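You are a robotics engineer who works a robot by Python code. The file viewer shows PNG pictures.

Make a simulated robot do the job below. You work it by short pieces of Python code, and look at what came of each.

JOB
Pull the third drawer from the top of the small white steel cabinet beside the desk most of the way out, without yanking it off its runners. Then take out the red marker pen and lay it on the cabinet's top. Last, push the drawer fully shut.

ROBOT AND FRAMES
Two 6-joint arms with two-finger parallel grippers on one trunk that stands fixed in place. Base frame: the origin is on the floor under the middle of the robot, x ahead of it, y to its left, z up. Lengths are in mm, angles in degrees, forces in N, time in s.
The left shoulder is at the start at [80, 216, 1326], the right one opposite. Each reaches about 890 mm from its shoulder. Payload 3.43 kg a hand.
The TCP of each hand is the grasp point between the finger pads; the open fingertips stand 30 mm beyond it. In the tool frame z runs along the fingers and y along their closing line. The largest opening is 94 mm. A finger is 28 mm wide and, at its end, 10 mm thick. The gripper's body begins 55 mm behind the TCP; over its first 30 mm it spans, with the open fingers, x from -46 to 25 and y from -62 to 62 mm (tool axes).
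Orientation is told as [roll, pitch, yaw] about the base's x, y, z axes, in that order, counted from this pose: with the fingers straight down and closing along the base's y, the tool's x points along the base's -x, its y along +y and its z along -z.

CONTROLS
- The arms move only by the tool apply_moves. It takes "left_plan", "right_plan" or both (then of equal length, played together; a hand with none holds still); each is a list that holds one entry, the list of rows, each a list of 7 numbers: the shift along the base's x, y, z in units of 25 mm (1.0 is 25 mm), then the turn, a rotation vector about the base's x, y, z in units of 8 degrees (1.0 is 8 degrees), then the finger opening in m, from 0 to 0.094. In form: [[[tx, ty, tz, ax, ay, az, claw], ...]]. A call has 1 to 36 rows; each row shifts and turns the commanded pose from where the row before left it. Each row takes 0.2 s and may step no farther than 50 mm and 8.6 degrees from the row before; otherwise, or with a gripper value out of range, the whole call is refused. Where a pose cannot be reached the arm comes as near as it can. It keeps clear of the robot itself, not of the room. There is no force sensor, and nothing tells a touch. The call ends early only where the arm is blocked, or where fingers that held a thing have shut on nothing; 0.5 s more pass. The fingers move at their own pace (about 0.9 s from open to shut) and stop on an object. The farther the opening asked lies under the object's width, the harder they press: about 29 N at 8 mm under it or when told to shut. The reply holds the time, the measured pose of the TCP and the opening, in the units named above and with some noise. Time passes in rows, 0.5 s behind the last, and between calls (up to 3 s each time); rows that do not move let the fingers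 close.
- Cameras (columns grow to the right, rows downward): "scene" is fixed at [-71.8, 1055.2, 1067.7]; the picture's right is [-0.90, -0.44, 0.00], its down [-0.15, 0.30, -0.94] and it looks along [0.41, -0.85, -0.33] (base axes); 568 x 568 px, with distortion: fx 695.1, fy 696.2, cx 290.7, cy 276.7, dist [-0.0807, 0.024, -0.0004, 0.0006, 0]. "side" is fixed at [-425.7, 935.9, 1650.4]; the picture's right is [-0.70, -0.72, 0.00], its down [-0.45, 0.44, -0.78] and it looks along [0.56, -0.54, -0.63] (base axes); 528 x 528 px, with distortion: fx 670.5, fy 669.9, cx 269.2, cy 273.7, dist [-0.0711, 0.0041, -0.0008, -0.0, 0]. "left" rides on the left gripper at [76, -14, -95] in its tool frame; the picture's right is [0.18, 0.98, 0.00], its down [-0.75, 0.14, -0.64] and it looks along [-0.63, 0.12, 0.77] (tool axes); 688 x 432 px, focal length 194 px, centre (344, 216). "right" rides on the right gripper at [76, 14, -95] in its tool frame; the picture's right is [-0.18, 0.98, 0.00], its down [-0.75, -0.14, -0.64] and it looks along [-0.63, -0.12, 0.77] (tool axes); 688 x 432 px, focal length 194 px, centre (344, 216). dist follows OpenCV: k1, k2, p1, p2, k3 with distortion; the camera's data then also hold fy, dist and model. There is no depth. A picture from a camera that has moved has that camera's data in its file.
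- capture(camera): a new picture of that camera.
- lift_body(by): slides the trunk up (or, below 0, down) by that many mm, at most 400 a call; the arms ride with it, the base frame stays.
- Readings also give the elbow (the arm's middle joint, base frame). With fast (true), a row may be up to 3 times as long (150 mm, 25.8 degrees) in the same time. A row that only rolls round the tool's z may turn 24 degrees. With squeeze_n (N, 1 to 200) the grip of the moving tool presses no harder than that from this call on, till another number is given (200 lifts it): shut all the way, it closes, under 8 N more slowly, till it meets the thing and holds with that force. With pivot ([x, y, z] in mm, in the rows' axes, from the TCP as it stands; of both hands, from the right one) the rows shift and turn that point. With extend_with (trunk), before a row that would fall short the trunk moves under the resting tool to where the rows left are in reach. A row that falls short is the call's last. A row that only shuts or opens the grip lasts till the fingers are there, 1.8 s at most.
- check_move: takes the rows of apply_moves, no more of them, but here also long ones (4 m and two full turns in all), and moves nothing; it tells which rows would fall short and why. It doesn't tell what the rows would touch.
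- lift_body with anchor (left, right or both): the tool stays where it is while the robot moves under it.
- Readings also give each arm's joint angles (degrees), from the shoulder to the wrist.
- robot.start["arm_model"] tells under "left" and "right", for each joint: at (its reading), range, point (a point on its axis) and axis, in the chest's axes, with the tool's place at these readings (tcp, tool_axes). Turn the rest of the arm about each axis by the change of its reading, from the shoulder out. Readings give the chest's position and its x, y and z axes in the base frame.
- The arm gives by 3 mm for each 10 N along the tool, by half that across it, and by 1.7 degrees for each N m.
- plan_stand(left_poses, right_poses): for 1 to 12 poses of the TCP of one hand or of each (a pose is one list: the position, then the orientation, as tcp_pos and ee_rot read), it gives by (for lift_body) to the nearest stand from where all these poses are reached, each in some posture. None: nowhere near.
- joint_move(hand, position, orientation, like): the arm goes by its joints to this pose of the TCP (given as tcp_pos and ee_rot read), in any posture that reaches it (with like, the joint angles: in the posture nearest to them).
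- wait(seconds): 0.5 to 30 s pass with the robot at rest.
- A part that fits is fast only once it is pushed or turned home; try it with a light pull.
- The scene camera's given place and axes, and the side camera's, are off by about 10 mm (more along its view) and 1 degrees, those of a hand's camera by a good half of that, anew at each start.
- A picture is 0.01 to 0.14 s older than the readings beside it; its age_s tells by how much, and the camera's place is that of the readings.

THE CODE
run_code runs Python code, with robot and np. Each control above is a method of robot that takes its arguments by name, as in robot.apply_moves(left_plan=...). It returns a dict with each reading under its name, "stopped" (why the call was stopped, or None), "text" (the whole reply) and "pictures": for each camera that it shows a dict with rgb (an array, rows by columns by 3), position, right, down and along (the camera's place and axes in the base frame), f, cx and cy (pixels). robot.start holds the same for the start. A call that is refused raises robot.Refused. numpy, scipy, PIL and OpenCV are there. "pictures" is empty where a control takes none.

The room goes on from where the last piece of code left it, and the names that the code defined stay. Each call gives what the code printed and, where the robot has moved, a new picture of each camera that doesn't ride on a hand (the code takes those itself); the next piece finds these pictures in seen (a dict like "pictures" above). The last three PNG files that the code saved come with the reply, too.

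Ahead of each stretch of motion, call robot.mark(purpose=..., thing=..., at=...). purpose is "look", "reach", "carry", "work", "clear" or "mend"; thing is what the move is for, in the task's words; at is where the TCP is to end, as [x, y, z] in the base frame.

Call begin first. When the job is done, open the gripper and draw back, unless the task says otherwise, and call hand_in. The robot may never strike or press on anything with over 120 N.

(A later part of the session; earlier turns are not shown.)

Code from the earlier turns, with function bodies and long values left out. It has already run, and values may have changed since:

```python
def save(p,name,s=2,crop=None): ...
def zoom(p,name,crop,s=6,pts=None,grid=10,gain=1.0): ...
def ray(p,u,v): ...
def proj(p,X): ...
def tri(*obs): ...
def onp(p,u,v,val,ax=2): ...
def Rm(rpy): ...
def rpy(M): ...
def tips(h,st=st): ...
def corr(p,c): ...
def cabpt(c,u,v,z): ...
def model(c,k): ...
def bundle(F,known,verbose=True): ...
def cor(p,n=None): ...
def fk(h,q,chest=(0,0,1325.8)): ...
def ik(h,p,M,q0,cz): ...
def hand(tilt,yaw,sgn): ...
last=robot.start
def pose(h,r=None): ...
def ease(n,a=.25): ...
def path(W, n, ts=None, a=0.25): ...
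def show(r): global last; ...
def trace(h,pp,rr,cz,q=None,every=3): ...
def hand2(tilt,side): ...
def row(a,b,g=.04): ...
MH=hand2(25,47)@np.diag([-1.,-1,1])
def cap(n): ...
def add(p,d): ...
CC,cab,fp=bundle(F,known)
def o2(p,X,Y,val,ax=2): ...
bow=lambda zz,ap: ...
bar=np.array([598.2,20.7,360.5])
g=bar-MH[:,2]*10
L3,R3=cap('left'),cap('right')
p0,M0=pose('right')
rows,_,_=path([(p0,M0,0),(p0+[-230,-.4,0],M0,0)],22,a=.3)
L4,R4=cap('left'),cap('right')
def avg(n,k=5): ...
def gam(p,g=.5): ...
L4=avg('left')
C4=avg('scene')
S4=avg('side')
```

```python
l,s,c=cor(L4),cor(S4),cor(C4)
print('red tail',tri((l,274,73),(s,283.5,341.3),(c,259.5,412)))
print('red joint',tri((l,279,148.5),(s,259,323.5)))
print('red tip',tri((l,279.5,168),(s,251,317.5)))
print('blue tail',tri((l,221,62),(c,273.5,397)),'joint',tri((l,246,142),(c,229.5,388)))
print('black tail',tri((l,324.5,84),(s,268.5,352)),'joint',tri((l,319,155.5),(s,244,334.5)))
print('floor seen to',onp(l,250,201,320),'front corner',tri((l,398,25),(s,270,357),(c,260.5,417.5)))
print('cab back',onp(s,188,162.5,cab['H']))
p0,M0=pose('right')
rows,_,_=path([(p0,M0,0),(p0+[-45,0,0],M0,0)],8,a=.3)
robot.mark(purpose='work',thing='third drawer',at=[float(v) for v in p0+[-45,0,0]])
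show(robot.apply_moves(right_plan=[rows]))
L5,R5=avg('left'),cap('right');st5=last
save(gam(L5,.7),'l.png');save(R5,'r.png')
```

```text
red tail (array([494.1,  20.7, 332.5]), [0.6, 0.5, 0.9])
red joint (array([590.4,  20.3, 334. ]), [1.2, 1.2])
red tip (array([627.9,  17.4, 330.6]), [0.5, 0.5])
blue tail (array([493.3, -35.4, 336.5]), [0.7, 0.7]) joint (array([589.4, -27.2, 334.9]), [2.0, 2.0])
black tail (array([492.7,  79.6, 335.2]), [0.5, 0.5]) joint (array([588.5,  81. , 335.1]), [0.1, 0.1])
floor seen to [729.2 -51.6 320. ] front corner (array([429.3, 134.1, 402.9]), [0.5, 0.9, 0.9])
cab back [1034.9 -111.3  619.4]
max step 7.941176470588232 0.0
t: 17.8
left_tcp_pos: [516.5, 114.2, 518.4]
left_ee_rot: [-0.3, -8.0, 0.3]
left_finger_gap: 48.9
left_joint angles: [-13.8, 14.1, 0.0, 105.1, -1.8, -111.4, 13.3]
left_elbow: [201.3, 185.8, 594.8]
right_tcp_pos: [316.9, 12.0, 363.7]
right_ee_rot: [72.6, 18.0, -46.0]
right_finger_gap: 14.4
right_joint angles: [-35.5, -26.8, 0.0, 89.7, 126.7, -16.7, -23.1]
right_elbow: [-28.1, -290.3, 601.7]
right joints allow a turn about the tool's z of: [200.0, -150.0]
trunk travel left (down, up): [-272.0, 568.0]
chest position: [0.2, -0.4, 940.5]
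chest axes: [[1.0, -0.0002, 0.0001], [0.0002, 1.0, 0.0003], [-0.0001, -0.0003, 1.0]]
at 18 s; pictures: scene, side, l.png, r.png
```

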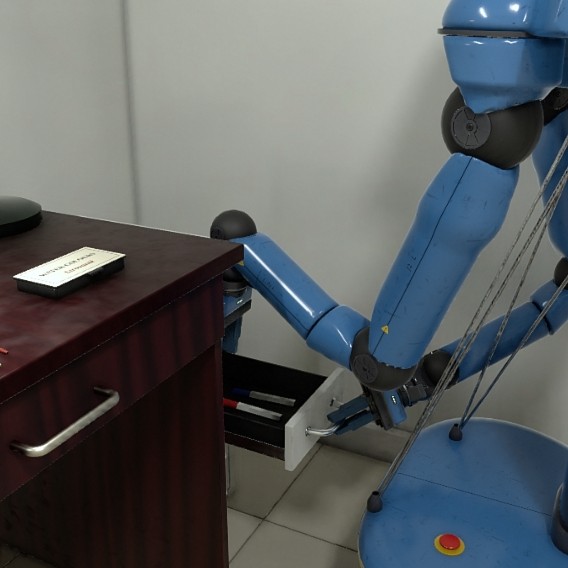

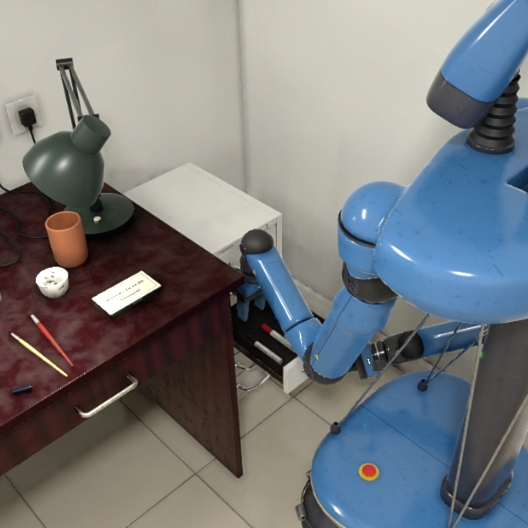

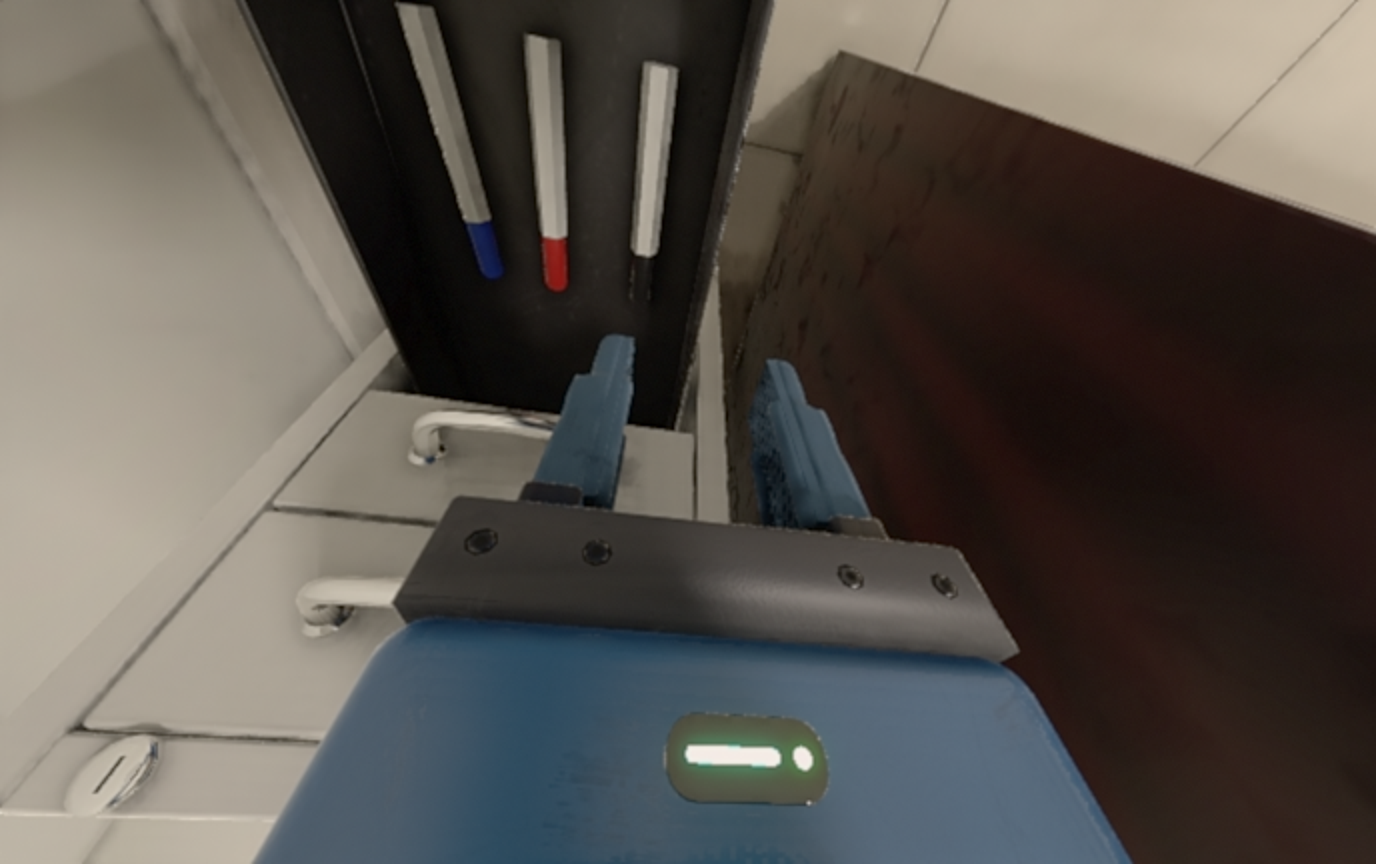

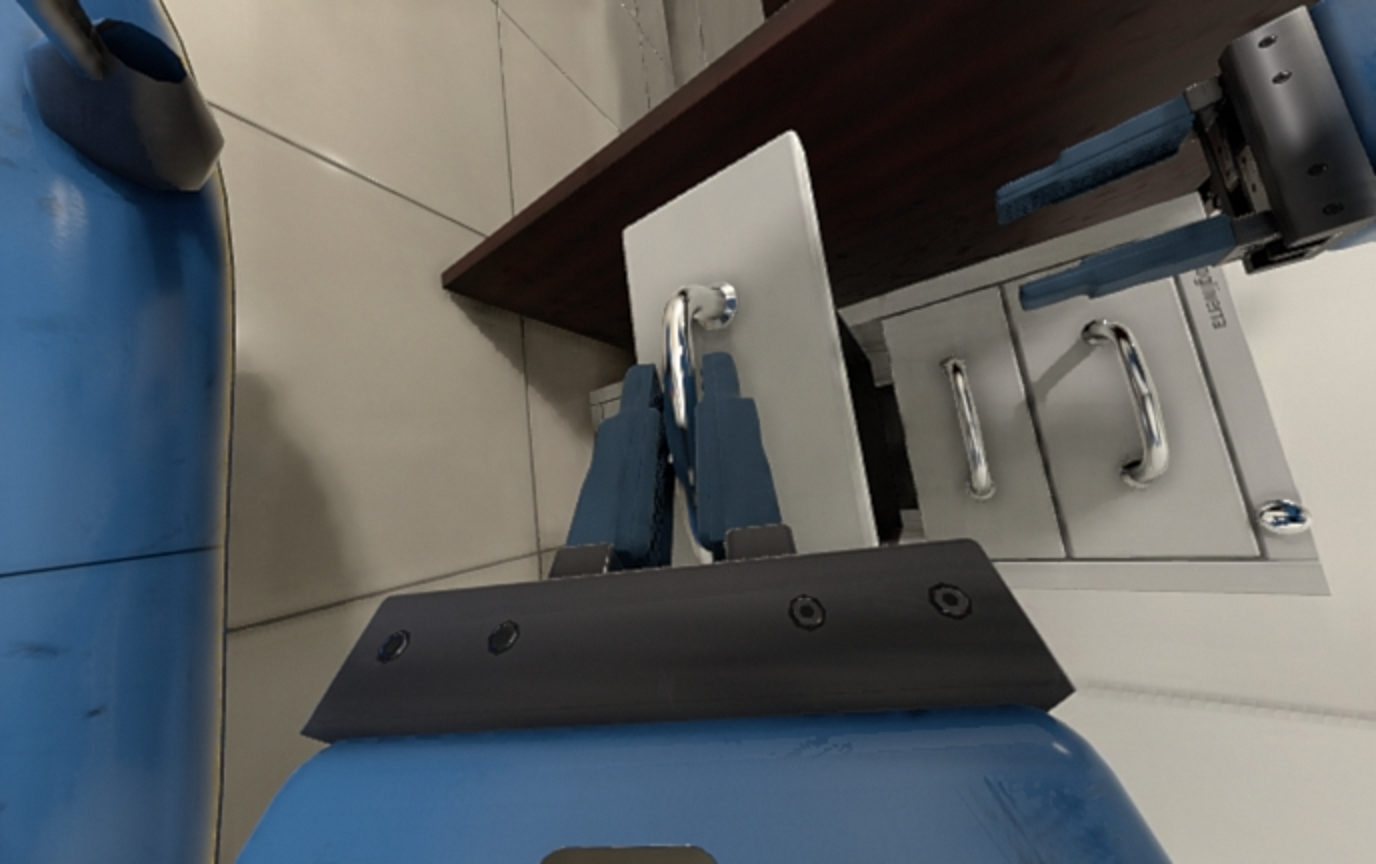

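```python
L5=avg('left',12);S5=avg('side');C5=avg('scene')
zoom(L5,'l.png',(170,110,380,230),6,gain=7)
zoom(gam(L5,.7),'l2.png',(180,0,380,170),6)
zoom(gam(C5),'c.png',(210,350,350,480),7)
```

```text
at 18 s; pictures: l.png, l2.png, c.png
```

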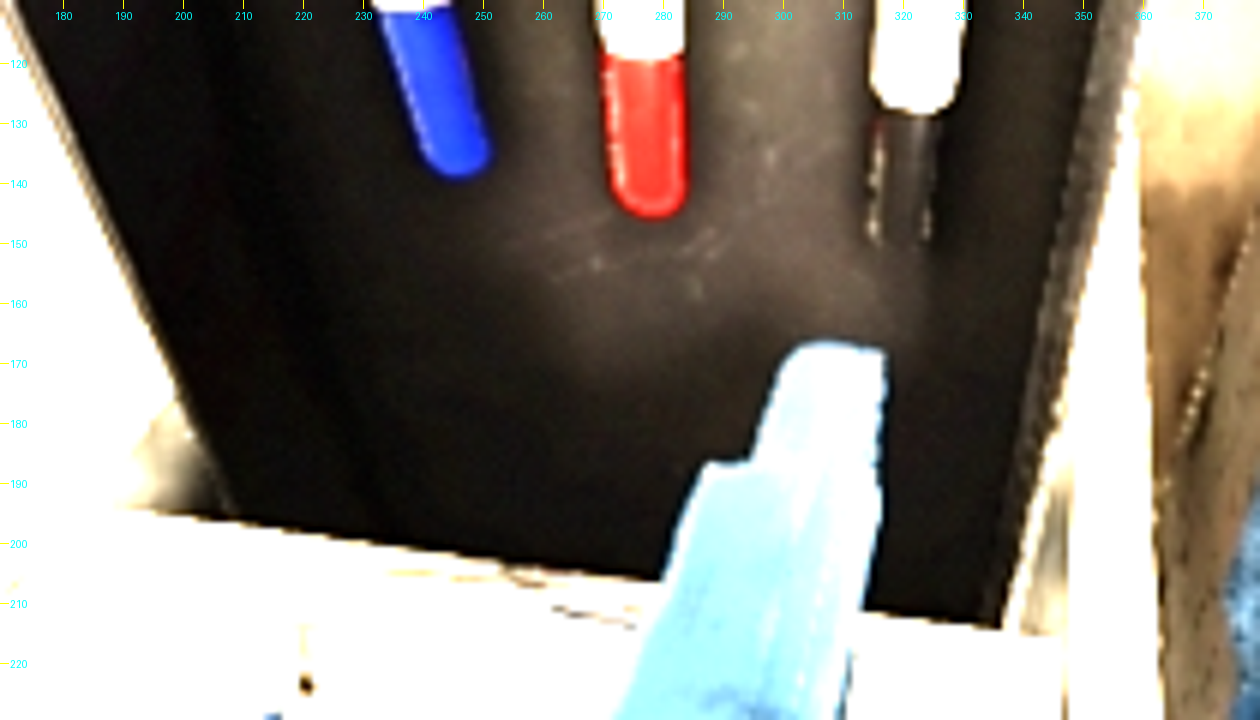

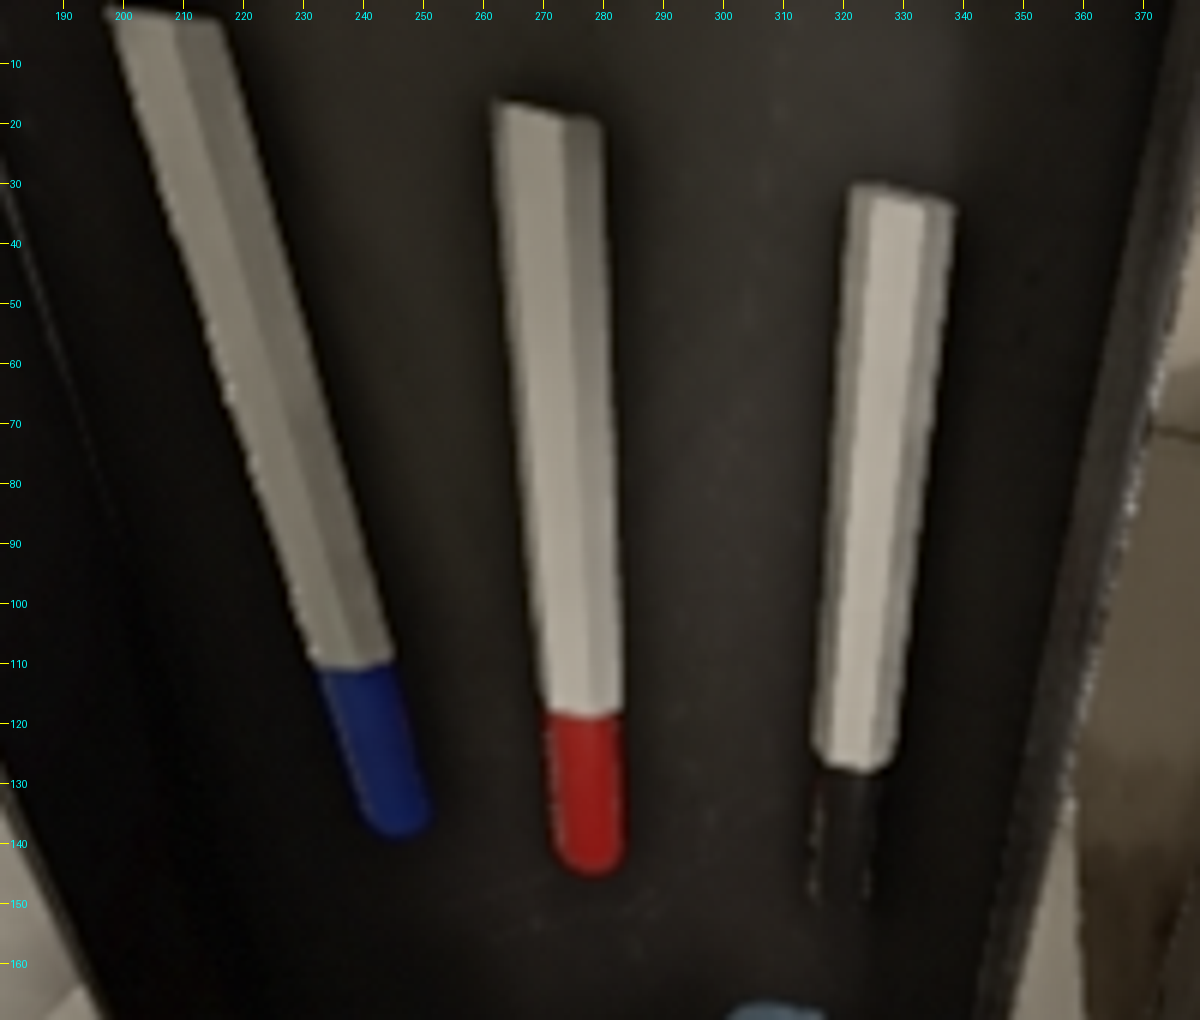

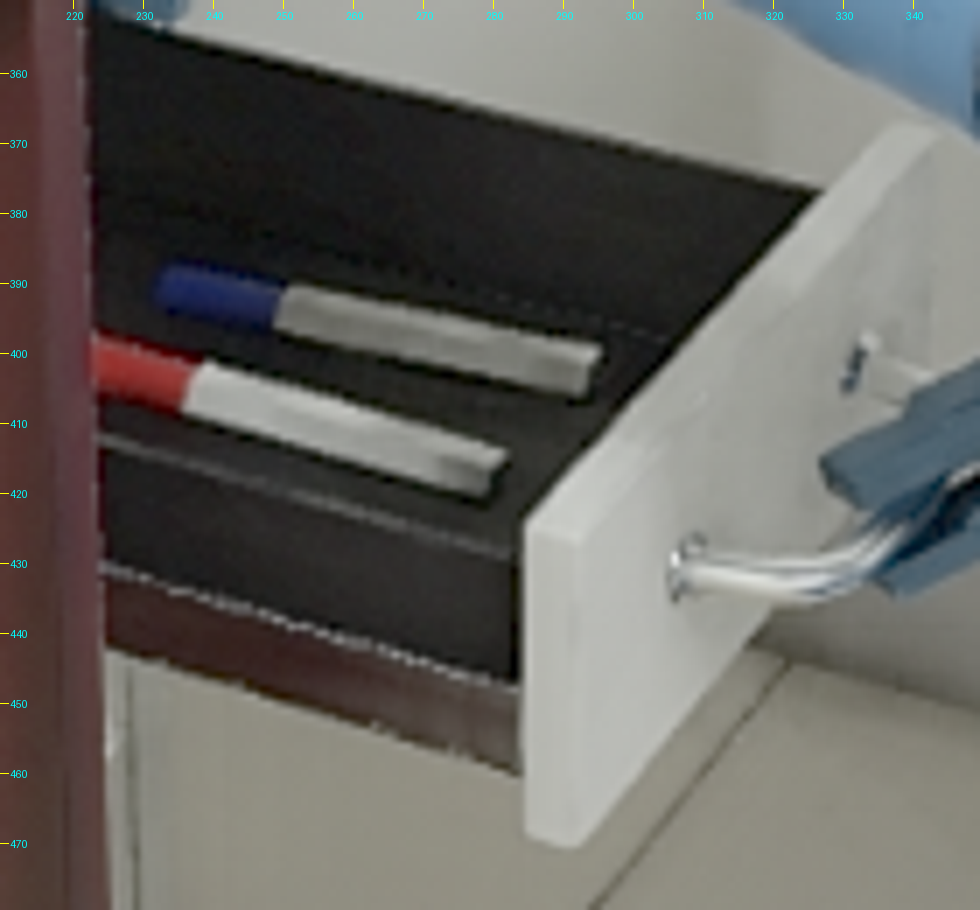

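```python
l5,c5=cor(L5),cor(C5)
print('tail',tri((l5,270.7,18),(c5,280.5,417)),'joint',tri((l5,277,116.5),(c5,237,405)))
print(onp(l5,262,16.5,333),onp(l5,279.7,20,333),onp(l5,278,142,333))
ML=Rm([0,-7,0])
tipc=np.array([512,20.5,328.3]);gm=tipc-ML[:,2]*30
up=gm+[-4,0,38]
p0,M0=pose('left')
rows,pp,rr=path([(p0,M0,.049),(np.array([507,45,455.]),ML,.04),(up,ML,.038)],9)
trace('left',pp,rr,940.6)
t=robot.check_move(left_plan=[rows])['text'];print(t);assert 'every row' in t
robot.mark(purpose='reach',thing='red marker pen',at=[float(v) for v in gm])
show(robot.apply_moves(left_plan=[rows]))
L6=avg('left');C6=avg('scene');st6=last
zoom(gam(L6,.7),'l.png',(220,0,480,290),4,proj(cor(L6),np.vstack([[[447,20.7,333],[543,20.3,333],[581,20,333]],tips('left',st6)])))
zoom(gam(C6),'c.png',(210,300,350,450),7,proj(cor(C6),tips('left',st6)))
```

```text
tail (array([448. ,  22.5, 335.4]), [0.4, 0.4]) joint (array([543.5,  21. , 333.9]), [1.6, 1.6])
[448.3  13.2 333. ] [447.8  30.3 333. ] [579.1  18.9 333. ]
max step 24.173305430474855 0.2660960242766844
0 [516.5 114.2 518.4] [ -13.8   14.3    0.   104.9   -1.8 -111.4   13.4] 0.0 el [201.3 185.7 598.7] wr [488.  115.1 721.4]
3 [511.1  76.6 491.9] [ -18.9   13.9    0.   100.4   -2.4 -107.2   18.2] 0.0 el [196.2 175.8 598. ] wr [484.3  77.1 695.1]
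6 [505.9  35.8 438.5] [-24.2  13.9   0.   90.7  -2.9 -98.2  23.6] 0.0 el [192.  165.3 598. ] wr [481.   35.8 641.9]
9 [504.3  20.5 396.1] [-26.   14.2   0.   82.6  -3.1 -90.5  25.8] 0.0 el [192.1 160.8 598.7] wr [479.4  20.5 599.6]
every row is in reach
t: 20.1
left_tcp_pos: [504.6, 22.3, 396.5]
left_ee_rot: [0.2, -6.7, -0.1]
left_finger_gap: 36.8
left_joint angles: [-25.9, 14.2, 0.0, 82.5, -3.0, -90.8, 25.6]
left_elbow: [191.8, 162.2, 597.5]
right_tcp_pos: [316.5, 12.0, 363.7]
right_ee_rot: [72.6, 18.0, -46.0]
right_finger_gap: 14.4
right_joint angles: [-35.5, -26.8, 0.0, 89.7, 126.6, -16.7, -23.0]
right_elbow: [-28.1, -290.3, 601.7]
left joints allow a turn about the tool's z of: [190.0, -140.0]
trunk travel left (down, up): [-272.0, 568.0]
chest position: [0.2, -0.3, 940.5]
chest axes: [[1.0, -0.0001, 0.0001], [0.0001, 1.0, 0.0004], [-0.0001, -0.0004, 1.0]]
at 20 s; pictures: scene, side, l.png, c.png
```

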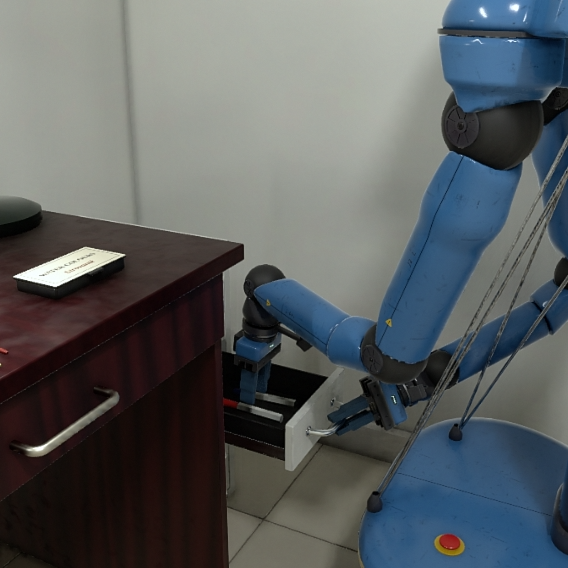

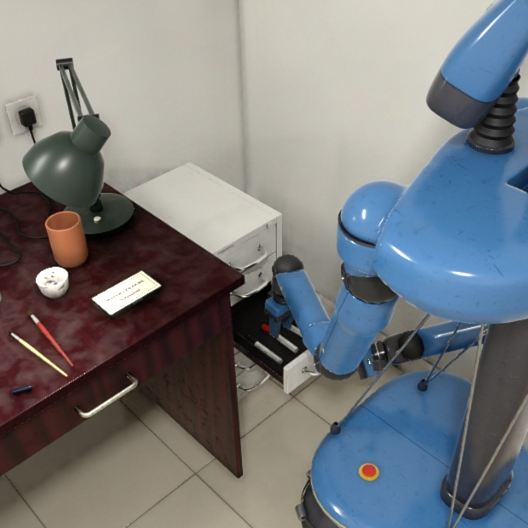

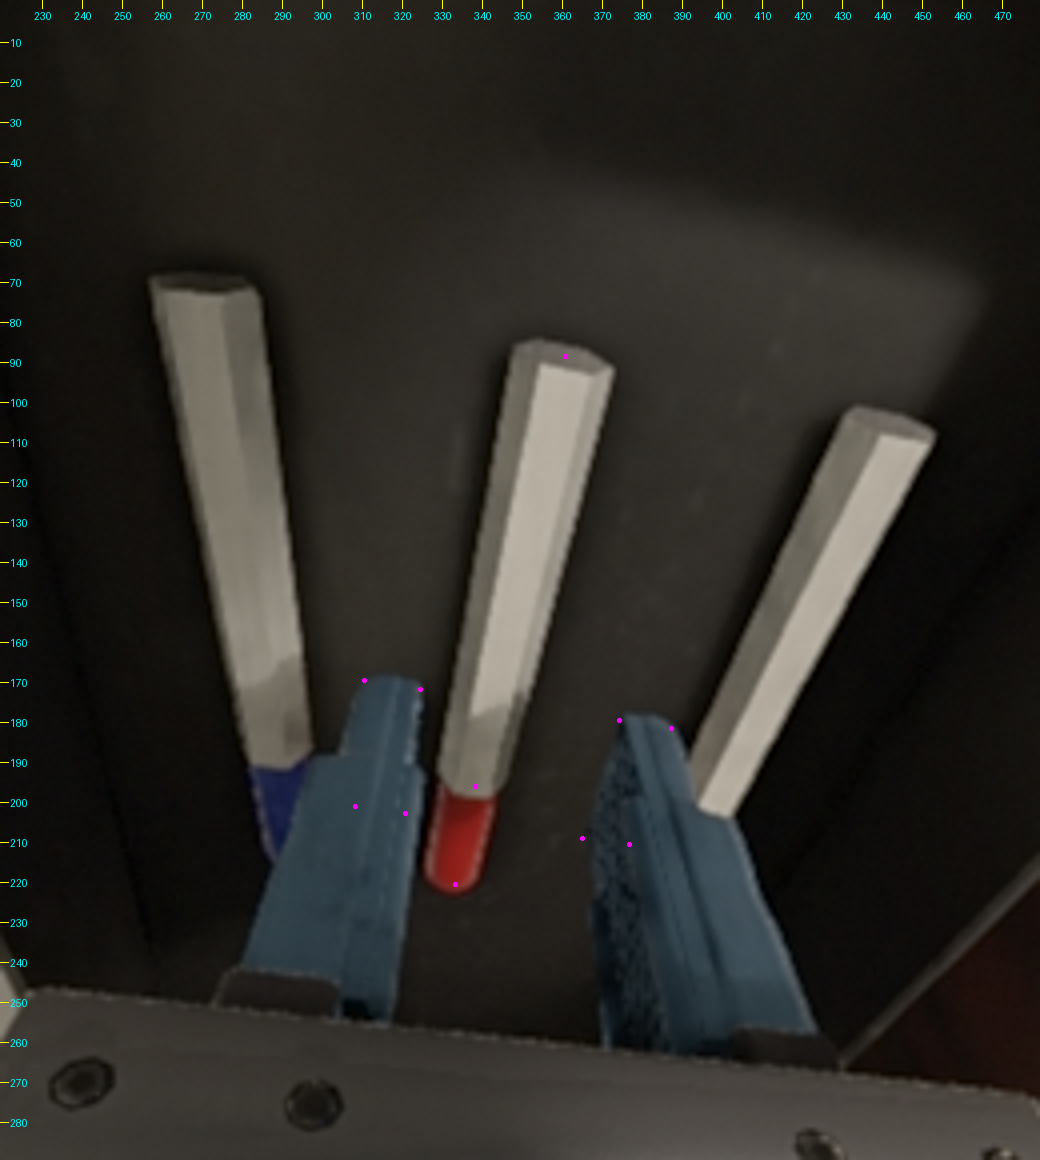

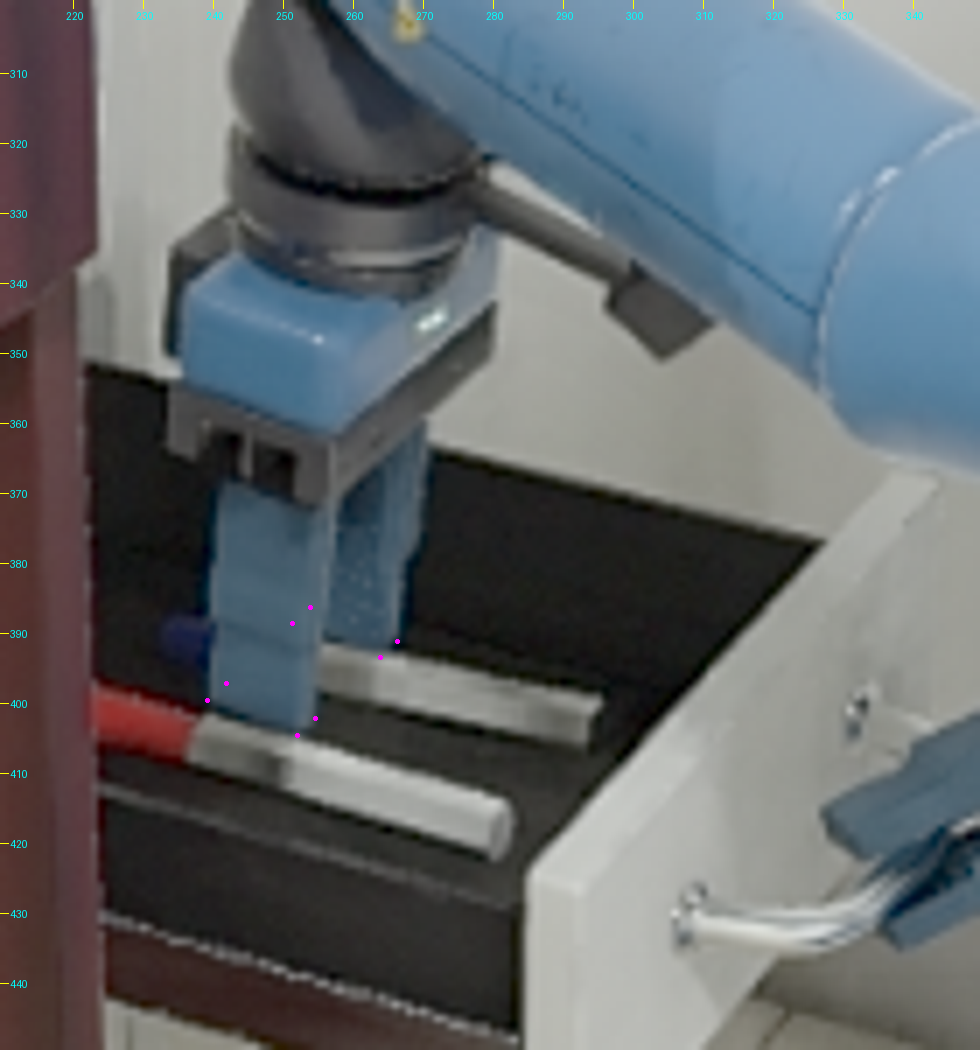

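```python
l6=cor(L6)
print(tri((l5,270.7,18),(l6,360,88.7)),tri((l5,277,116.5),(l6,337.5,193.5)))
gm=np.array([512,20,328.8])-ML[:,2]*30
p0,M0=pose('left')
rows,pp,rr=path([(p0,M0,.037),(gm,M0,.037)],4)
rows+=[[0,0,0,0,0,0,.037],[0,0,0,0,0,0,0]]
show(robot.apply_moves(left_plan=[rows]))
L7=avg('left');C7=avg('scene');st7=last
zoom(gam(L7,.7),'l.png',(220,0,480,290),4)
zoom(gam(C7),'c.png',(210,300,350,450),7,proj(cor(C7),tips('left',st7)))
```

```text
(array([448.1,  20.5, 329.1]), [0.1, 0.1]) (array([544.4,  19. , 327.7]), [0.3, 0.3])
max step 12.725772378048298 0.0
t: 21.9
left_tcp_pos: [507.5, 18.5, 357.8]
left_ee_rot: [0.5, -7.0, -0.1]
left_finger_gap: 15.5
left_joint angles: [-26.3, 15.2, 0.0, 74.3, -3.5, -83.4, 26.4]
left_elbow: [195.9, 154.7, 601.6]
right_tcp_pos: [316.4, 12.0, 363.7]
right_ee_rot: [72.6, 18.0, -46.0]
right_finger_gap: 14.4
right_joint angles: [-35.5, -26.8, 0.0, 89.7, 126.4, -16.7, -22.8]
right_elbow: [-28.1, -290.3, 601.7]
left joints allow a turn about the tool's z of: [190.0, -140.0]
trunk travel left (down, up): [-272.0, 568.0]
chest position: [0.2, -0.4, 940.5]
chest axes: [[1.0, -0.0001, 0.0001], [0.0001, 1.0, 0.0004], [-0.0001, -0.0004, 1.0]]
at 22 s; pictures: scene, side, l.png, c.png
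```

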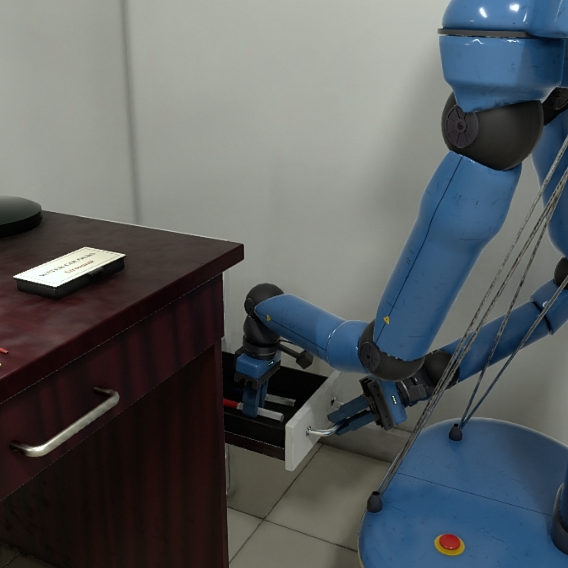

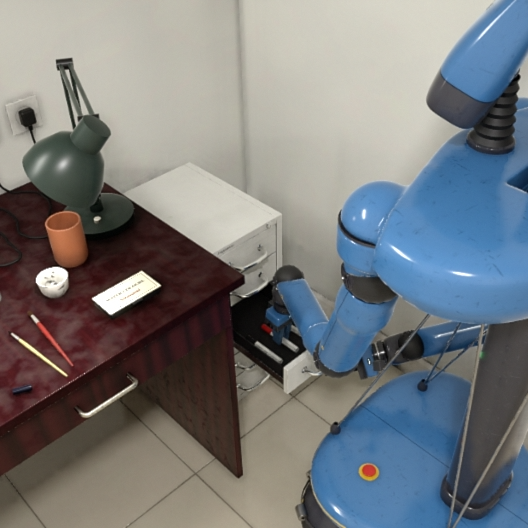

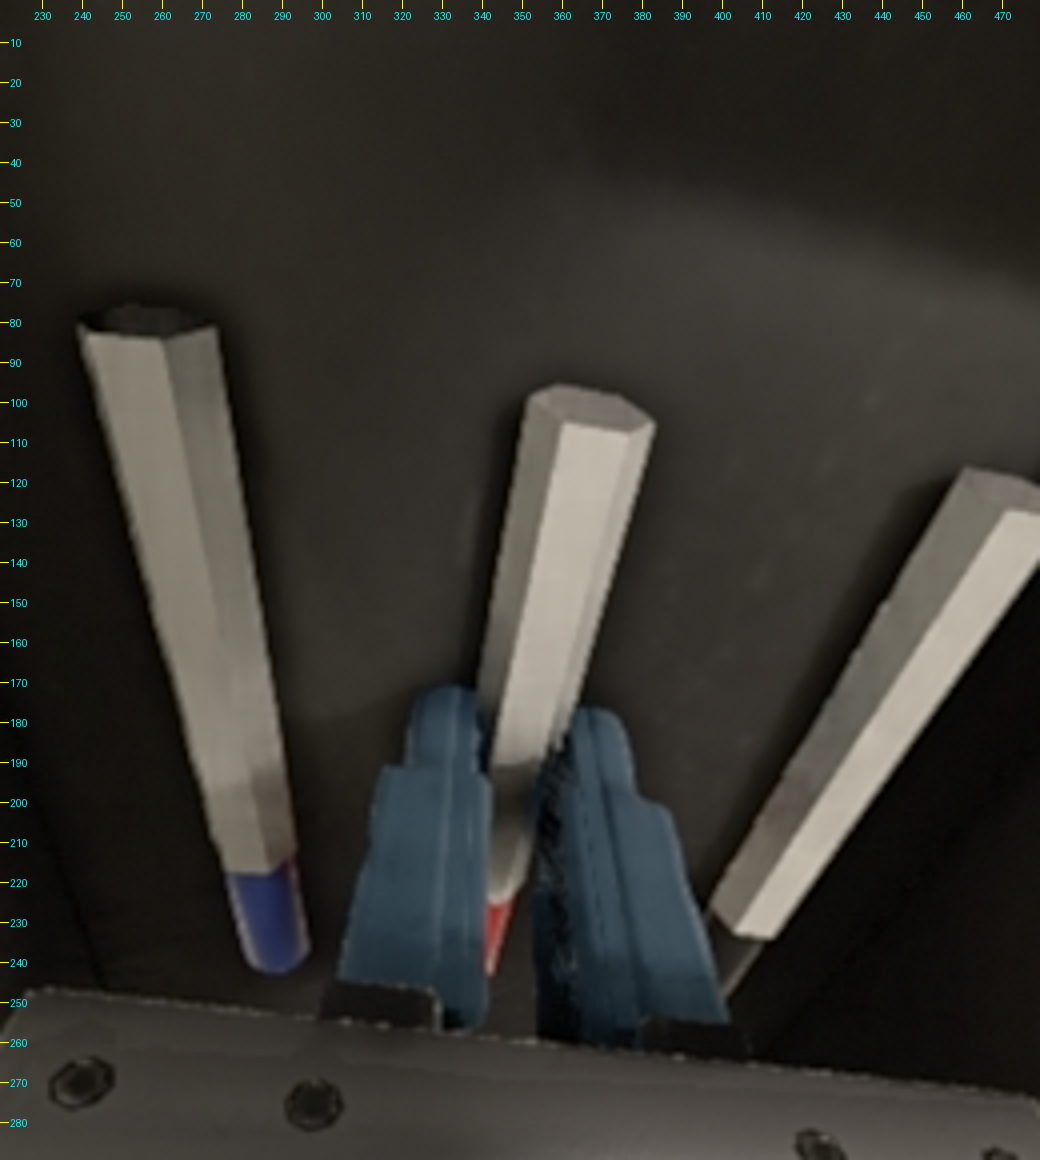

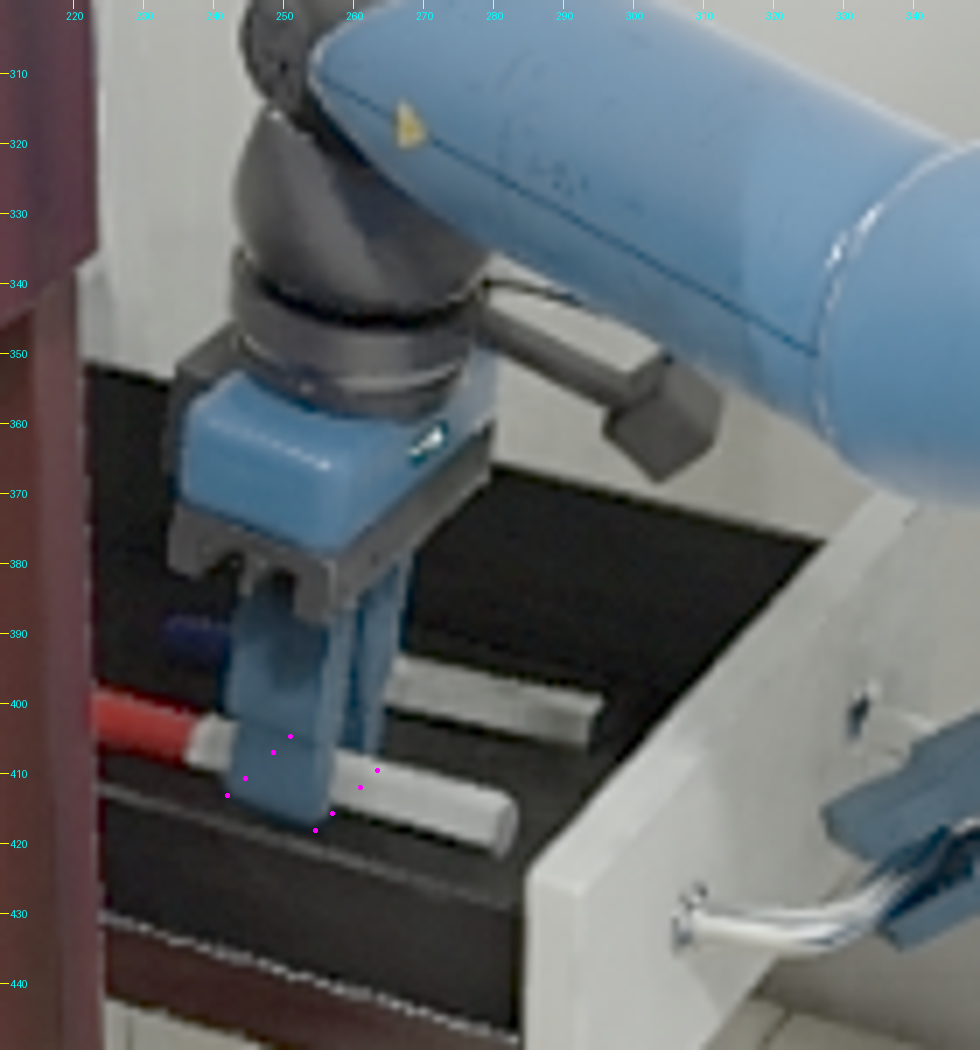

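```python
l7,c7=cor(L7),cor(C7)
print(tri((l5,270.7,18),(l7,367.3,101.7)),tri((l5,277,116.5),(l7,343,218)))
print('with scene',tri((c7,281,417.3),(l7,367.3,101.7)),tri((c7,237,405),(l7,343,218)))
print('blue',tri((l5,206.5,1.5),(l7,256,80)),tri((l5,238,108),(l7,284,211)),'black',tri((l5,322,125),(l7,405,228)))
p0,M0=pose('left');gz=p0[2]
place=np.array([738,45,cab['H']+(gz-325.)])
W=[(p0,M0,0),(p0+[-10,0,50],M0,0),(np.array([487,25,500.]),Rm([0,-9,0]),0),(np.array([492,32,610.]),Rm([0,-20,0]),0),(np.array([555,38,683.]),Rm([0,-25,0]),0),(np.array([660,43,697.]),Rm([0,-15,0]),0),(place+[-3,0,24],M0,0)]
rows,pp,rr=path(W,26,a=.2)
trace('left',pp,rr,940.6,every=2)
ends=[M0.T@(np.array(e)-p0) for e in([447,20,333],[583,20,333])]
for p,r in list(zip(pp,rr))[::2]:print([ (p+r.as_matrix()@e).round(0) for e in ends])
print(robot.check_move(left_plan=[rows+[[.12,0,-1,0,0,0,0]]])['text'])
```

```text
(array([448.8,  18.9, 323.9]), [0.1, 0.1]) (array([543.5,  20.1, 327.8]), [1.5, 1.5])
with scene (array([448.2,  18.2, 331.7]), [1.4, 1.4]) (array([543.5,  20.6, 331. ]), [3.4, 3.4])
blue (array([447.2, -38.3, 331.5]), [0.3, 0.3]) (array([542.4, -30.9, 328.4]), [0.7, 0.7]) black (array([544.7,  80.5, 327.9]), [0.2, 0.2])
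max step 29.271740369352784 2.5627540249477647
0 [507.5  18.5 357.8] [-26.3  15.4   0.   74.   -3.5 -83.4  26.4] 0.0 el [198.2 157.2 601.3] wr [482.6  16.8 561.3]
2 [505.3  18.5 367.5] [-26.4  14.9   0.   76.5  -3.5 -85.4  26.4] 0.0 el [195.2 158.3 600.1] wr [480.4  16.8 570.9]
4 [499.3  18.5 396.5] [-26.8  13.8   0.   83.3  -3.6 -91.   26.4] 0.0 el [188.9 160.6 597.7] wr [474.4  16.8 600. ]
6 [491.9  20.1 443.9] [-27.1  12.8   0.   93.1  -3.8 -99.1  26.2] 0.0 el [183.3 162.7 595.6] wr [464.2  19.1 647. ]
8 [487.1  24.6 494.9] [ -27.    13.1    0.   102.    -4.2 -107.1   25.4] 0.0 el [185.1 162.  596.3] wr [455.4  24.6 697.5]
10 [487.9  28.  547.7] [ -27.5   13.9    0.   110.5   -6.7 -112.2   24.3] 0.0 el [188.9 158.7 598. ] wr [439.7  28.  746.9]
12 [491.   31.2 598.8] [ -28.1   15.4    0.   117.2   -9.7 -115.    22.6] 4.8 el [196.1 153.6 601.2] wr [424.3  31.8 789. ]
13 [494.8  32.8 621.7] [ -28.1   16.2    0.   119.2  -10.8 -115.    21.6] 12.1 el [200.7 151.2 603.3] wr [420.5  34.1 803.6]
14 [508.2  34.5 645.6] [ -27.2   18.8    0.   119.   -11.3 -115.    20.2] 19.1 el [214.8 146.1 609.7] wr [428.9  36.  820.1]
15 [528.1  36.1 667. ] [ -26.1   22.4    0.   117.2  -11.5 -115.    18.7] 21.7 el [234.6 139.9 619.9] wr [444.9  37.1 837.6]
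16 [549.9  37.6 681.2] [ -24.9   26.     0.   114.5  -11.6 -115.    17.5] 18.1 el [254.2 134.8 631.4] wr [463.4  38.  852.9]
17 [571.5  39.  687.2] [ -23.3   29.8    0.   109.5  -10.3 -115.    16.8] 18.6 el [274.6 131.9 644.7] wr [490.8  38.9 861.1]
18 [596.6  40.4 691.8] [ -21.5   34.4    0.   102.6   -8.6 -115.    16.3] 18.7 el [298.7 129.2 662.8] wr [525.3  39.8 869.7]
19 [623.6  41.6 695.2] [ -20.    39.5    0.    94.7   -7.  -115.    15.9] 14.9 el [323.3 127.2 684.8] wr [561.6  40.7 879.5]
20 [650.4  42.7 696.9] [ -18.6   44.6    0.    86.3   -5.6 -115.    15.5] 7.4 el [346.1 126.1 709. ] wr [596.3  42.  889.3]
22 [697.1  44.1 691. ] [ -16.6   53.7    0.    68.1   -3.6 -111.3   14.9] 0.0 el [380.6 125.9 756.1] wr [657.8  43.3 892.2]
24 [725.6  44.8 680.4] [ -15.6   60.5    0.    52.2   -2.6 -105.1   14.7] 0.0 el [401.2 125.9 794.8] wr [697.   43.3 883.4]
26 [735.   45.  676.2] [ -15.3   63.5    0.    45.2   -2.4 -102.1   14.6] 0.0 el [408.6 125.7 812.5] wr [710.1  43.3 879.6]
[array([447.,  20., 333.]), array([583.,  20., 333.])]
[array([445.,  20., 343.]), array([581.,  20., 343.])]
[array([439.,  20., 372.]), array([575.,  20., 372.])]
[array([432.,  22., 418.]), array([568.,  22., 420.])]
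[array([427.,  26., 468.]), array([563.,  26., 473.])]
[array([431.,  29., 516.]), array([566.,  29., 532.])]
[array([437.,  32., 562.]), array([570.,  33., 590.])]
[array([456.,  36., 606.]), array([588.,  36., 641.])]
[array([500.,  39., 639.]), array([629.,  39., 680.])]
[array([544.,  42., 653.]), array([676.,  42., 686.])]
[array([594.,  44., 663.]), array([729.,  44., 684.])]
[array([639.,  46., 662.]), array([774.,  46., 672.])]
[array([666.,  46., 655.]), array([802.,  46., 657.])]
[array([674.,  47., 651.]), array([810.,  47., 651.])]
left hand would fall short: row 12, 13, 14 (row 12: joint 5 at its end (1 is at the shoulder); short by 9.0 mm and 1.0 degrees; another posture of the arm reaches the last pose; with extend_with the robot looks for a place from which the rows are in reach)
at 22 s; pictures: scene, side
```

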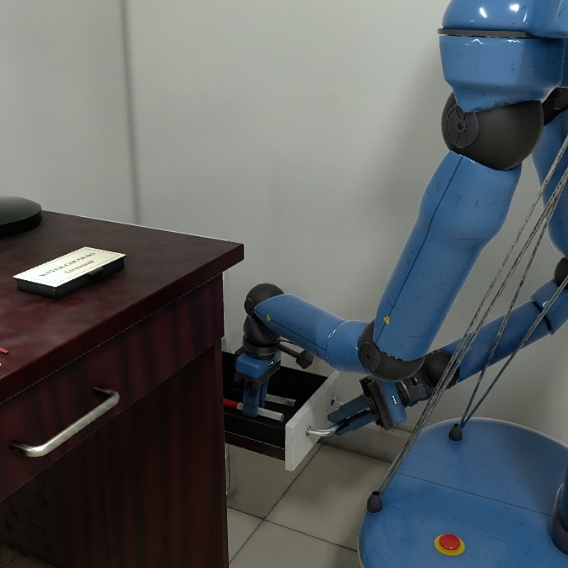

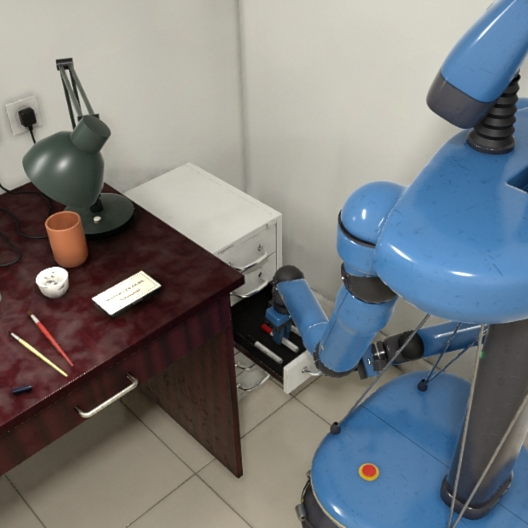

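```python
MG=M0.copy();pg=p0.copy()
place=np.array([738,45,cab['H']+(gz-324.)])
robot.mark(purpose='carry',thing='red marker pen',at=[float(v) for v in place])
rows,_,_=path([(p0,M0,0),(p0+[-12,1,55],M0,0)],4)
show(robot.apply_moves(left_plan=[rows]))
L8=avg('left');C8=avg('scene');R8=avg('right');st8=last
zoom(gam(L8,.7),'l.png',(220,0,480,290),4)
zoom(gam(C8),'c.png',(210,300,350,450),7,proj(cor(C8),tips('left',st8)))
```

```text
max step 18.76758434701231 0.0
t: 23.2
left_tcp_pos: [494.9, 18.2, 411.6]
left_ee_rot: [0.2, -6.8, -0.3]
left_finger_gap: 15.5
left_joint angles: [-26.8, 13.1, 0.0, 87.0, -3.2, -94.1, 26.3]
left_elbow: [187.5, 162.5, 597.6]
right_tcp_pos: [318.0, 11.2, 364.3]
right_ee_rot: [72.6, 18.0, -46.0]
right_finger_gap: 14.4
right_joint angles: [-35.4, -26.8, 0.0, 89.7, 126.3, -16.8, -22.7]
right_elbow: [-28.1, -290.3, 601.7]
left joints allow a turn about the tool's z of: [190.0, -140.0]
trunk travel left (down, up): [-272.0, 568.0]
chest position: [0.2, -0.3, 940.5]
chest axes: [[1.0, 0.0, 0.0001], [0.0, 1.0, 0.0004], [-0.0001, -0.0004, 1.0]]
at 23 s; pictures: scene, side, l.png, c.png
```

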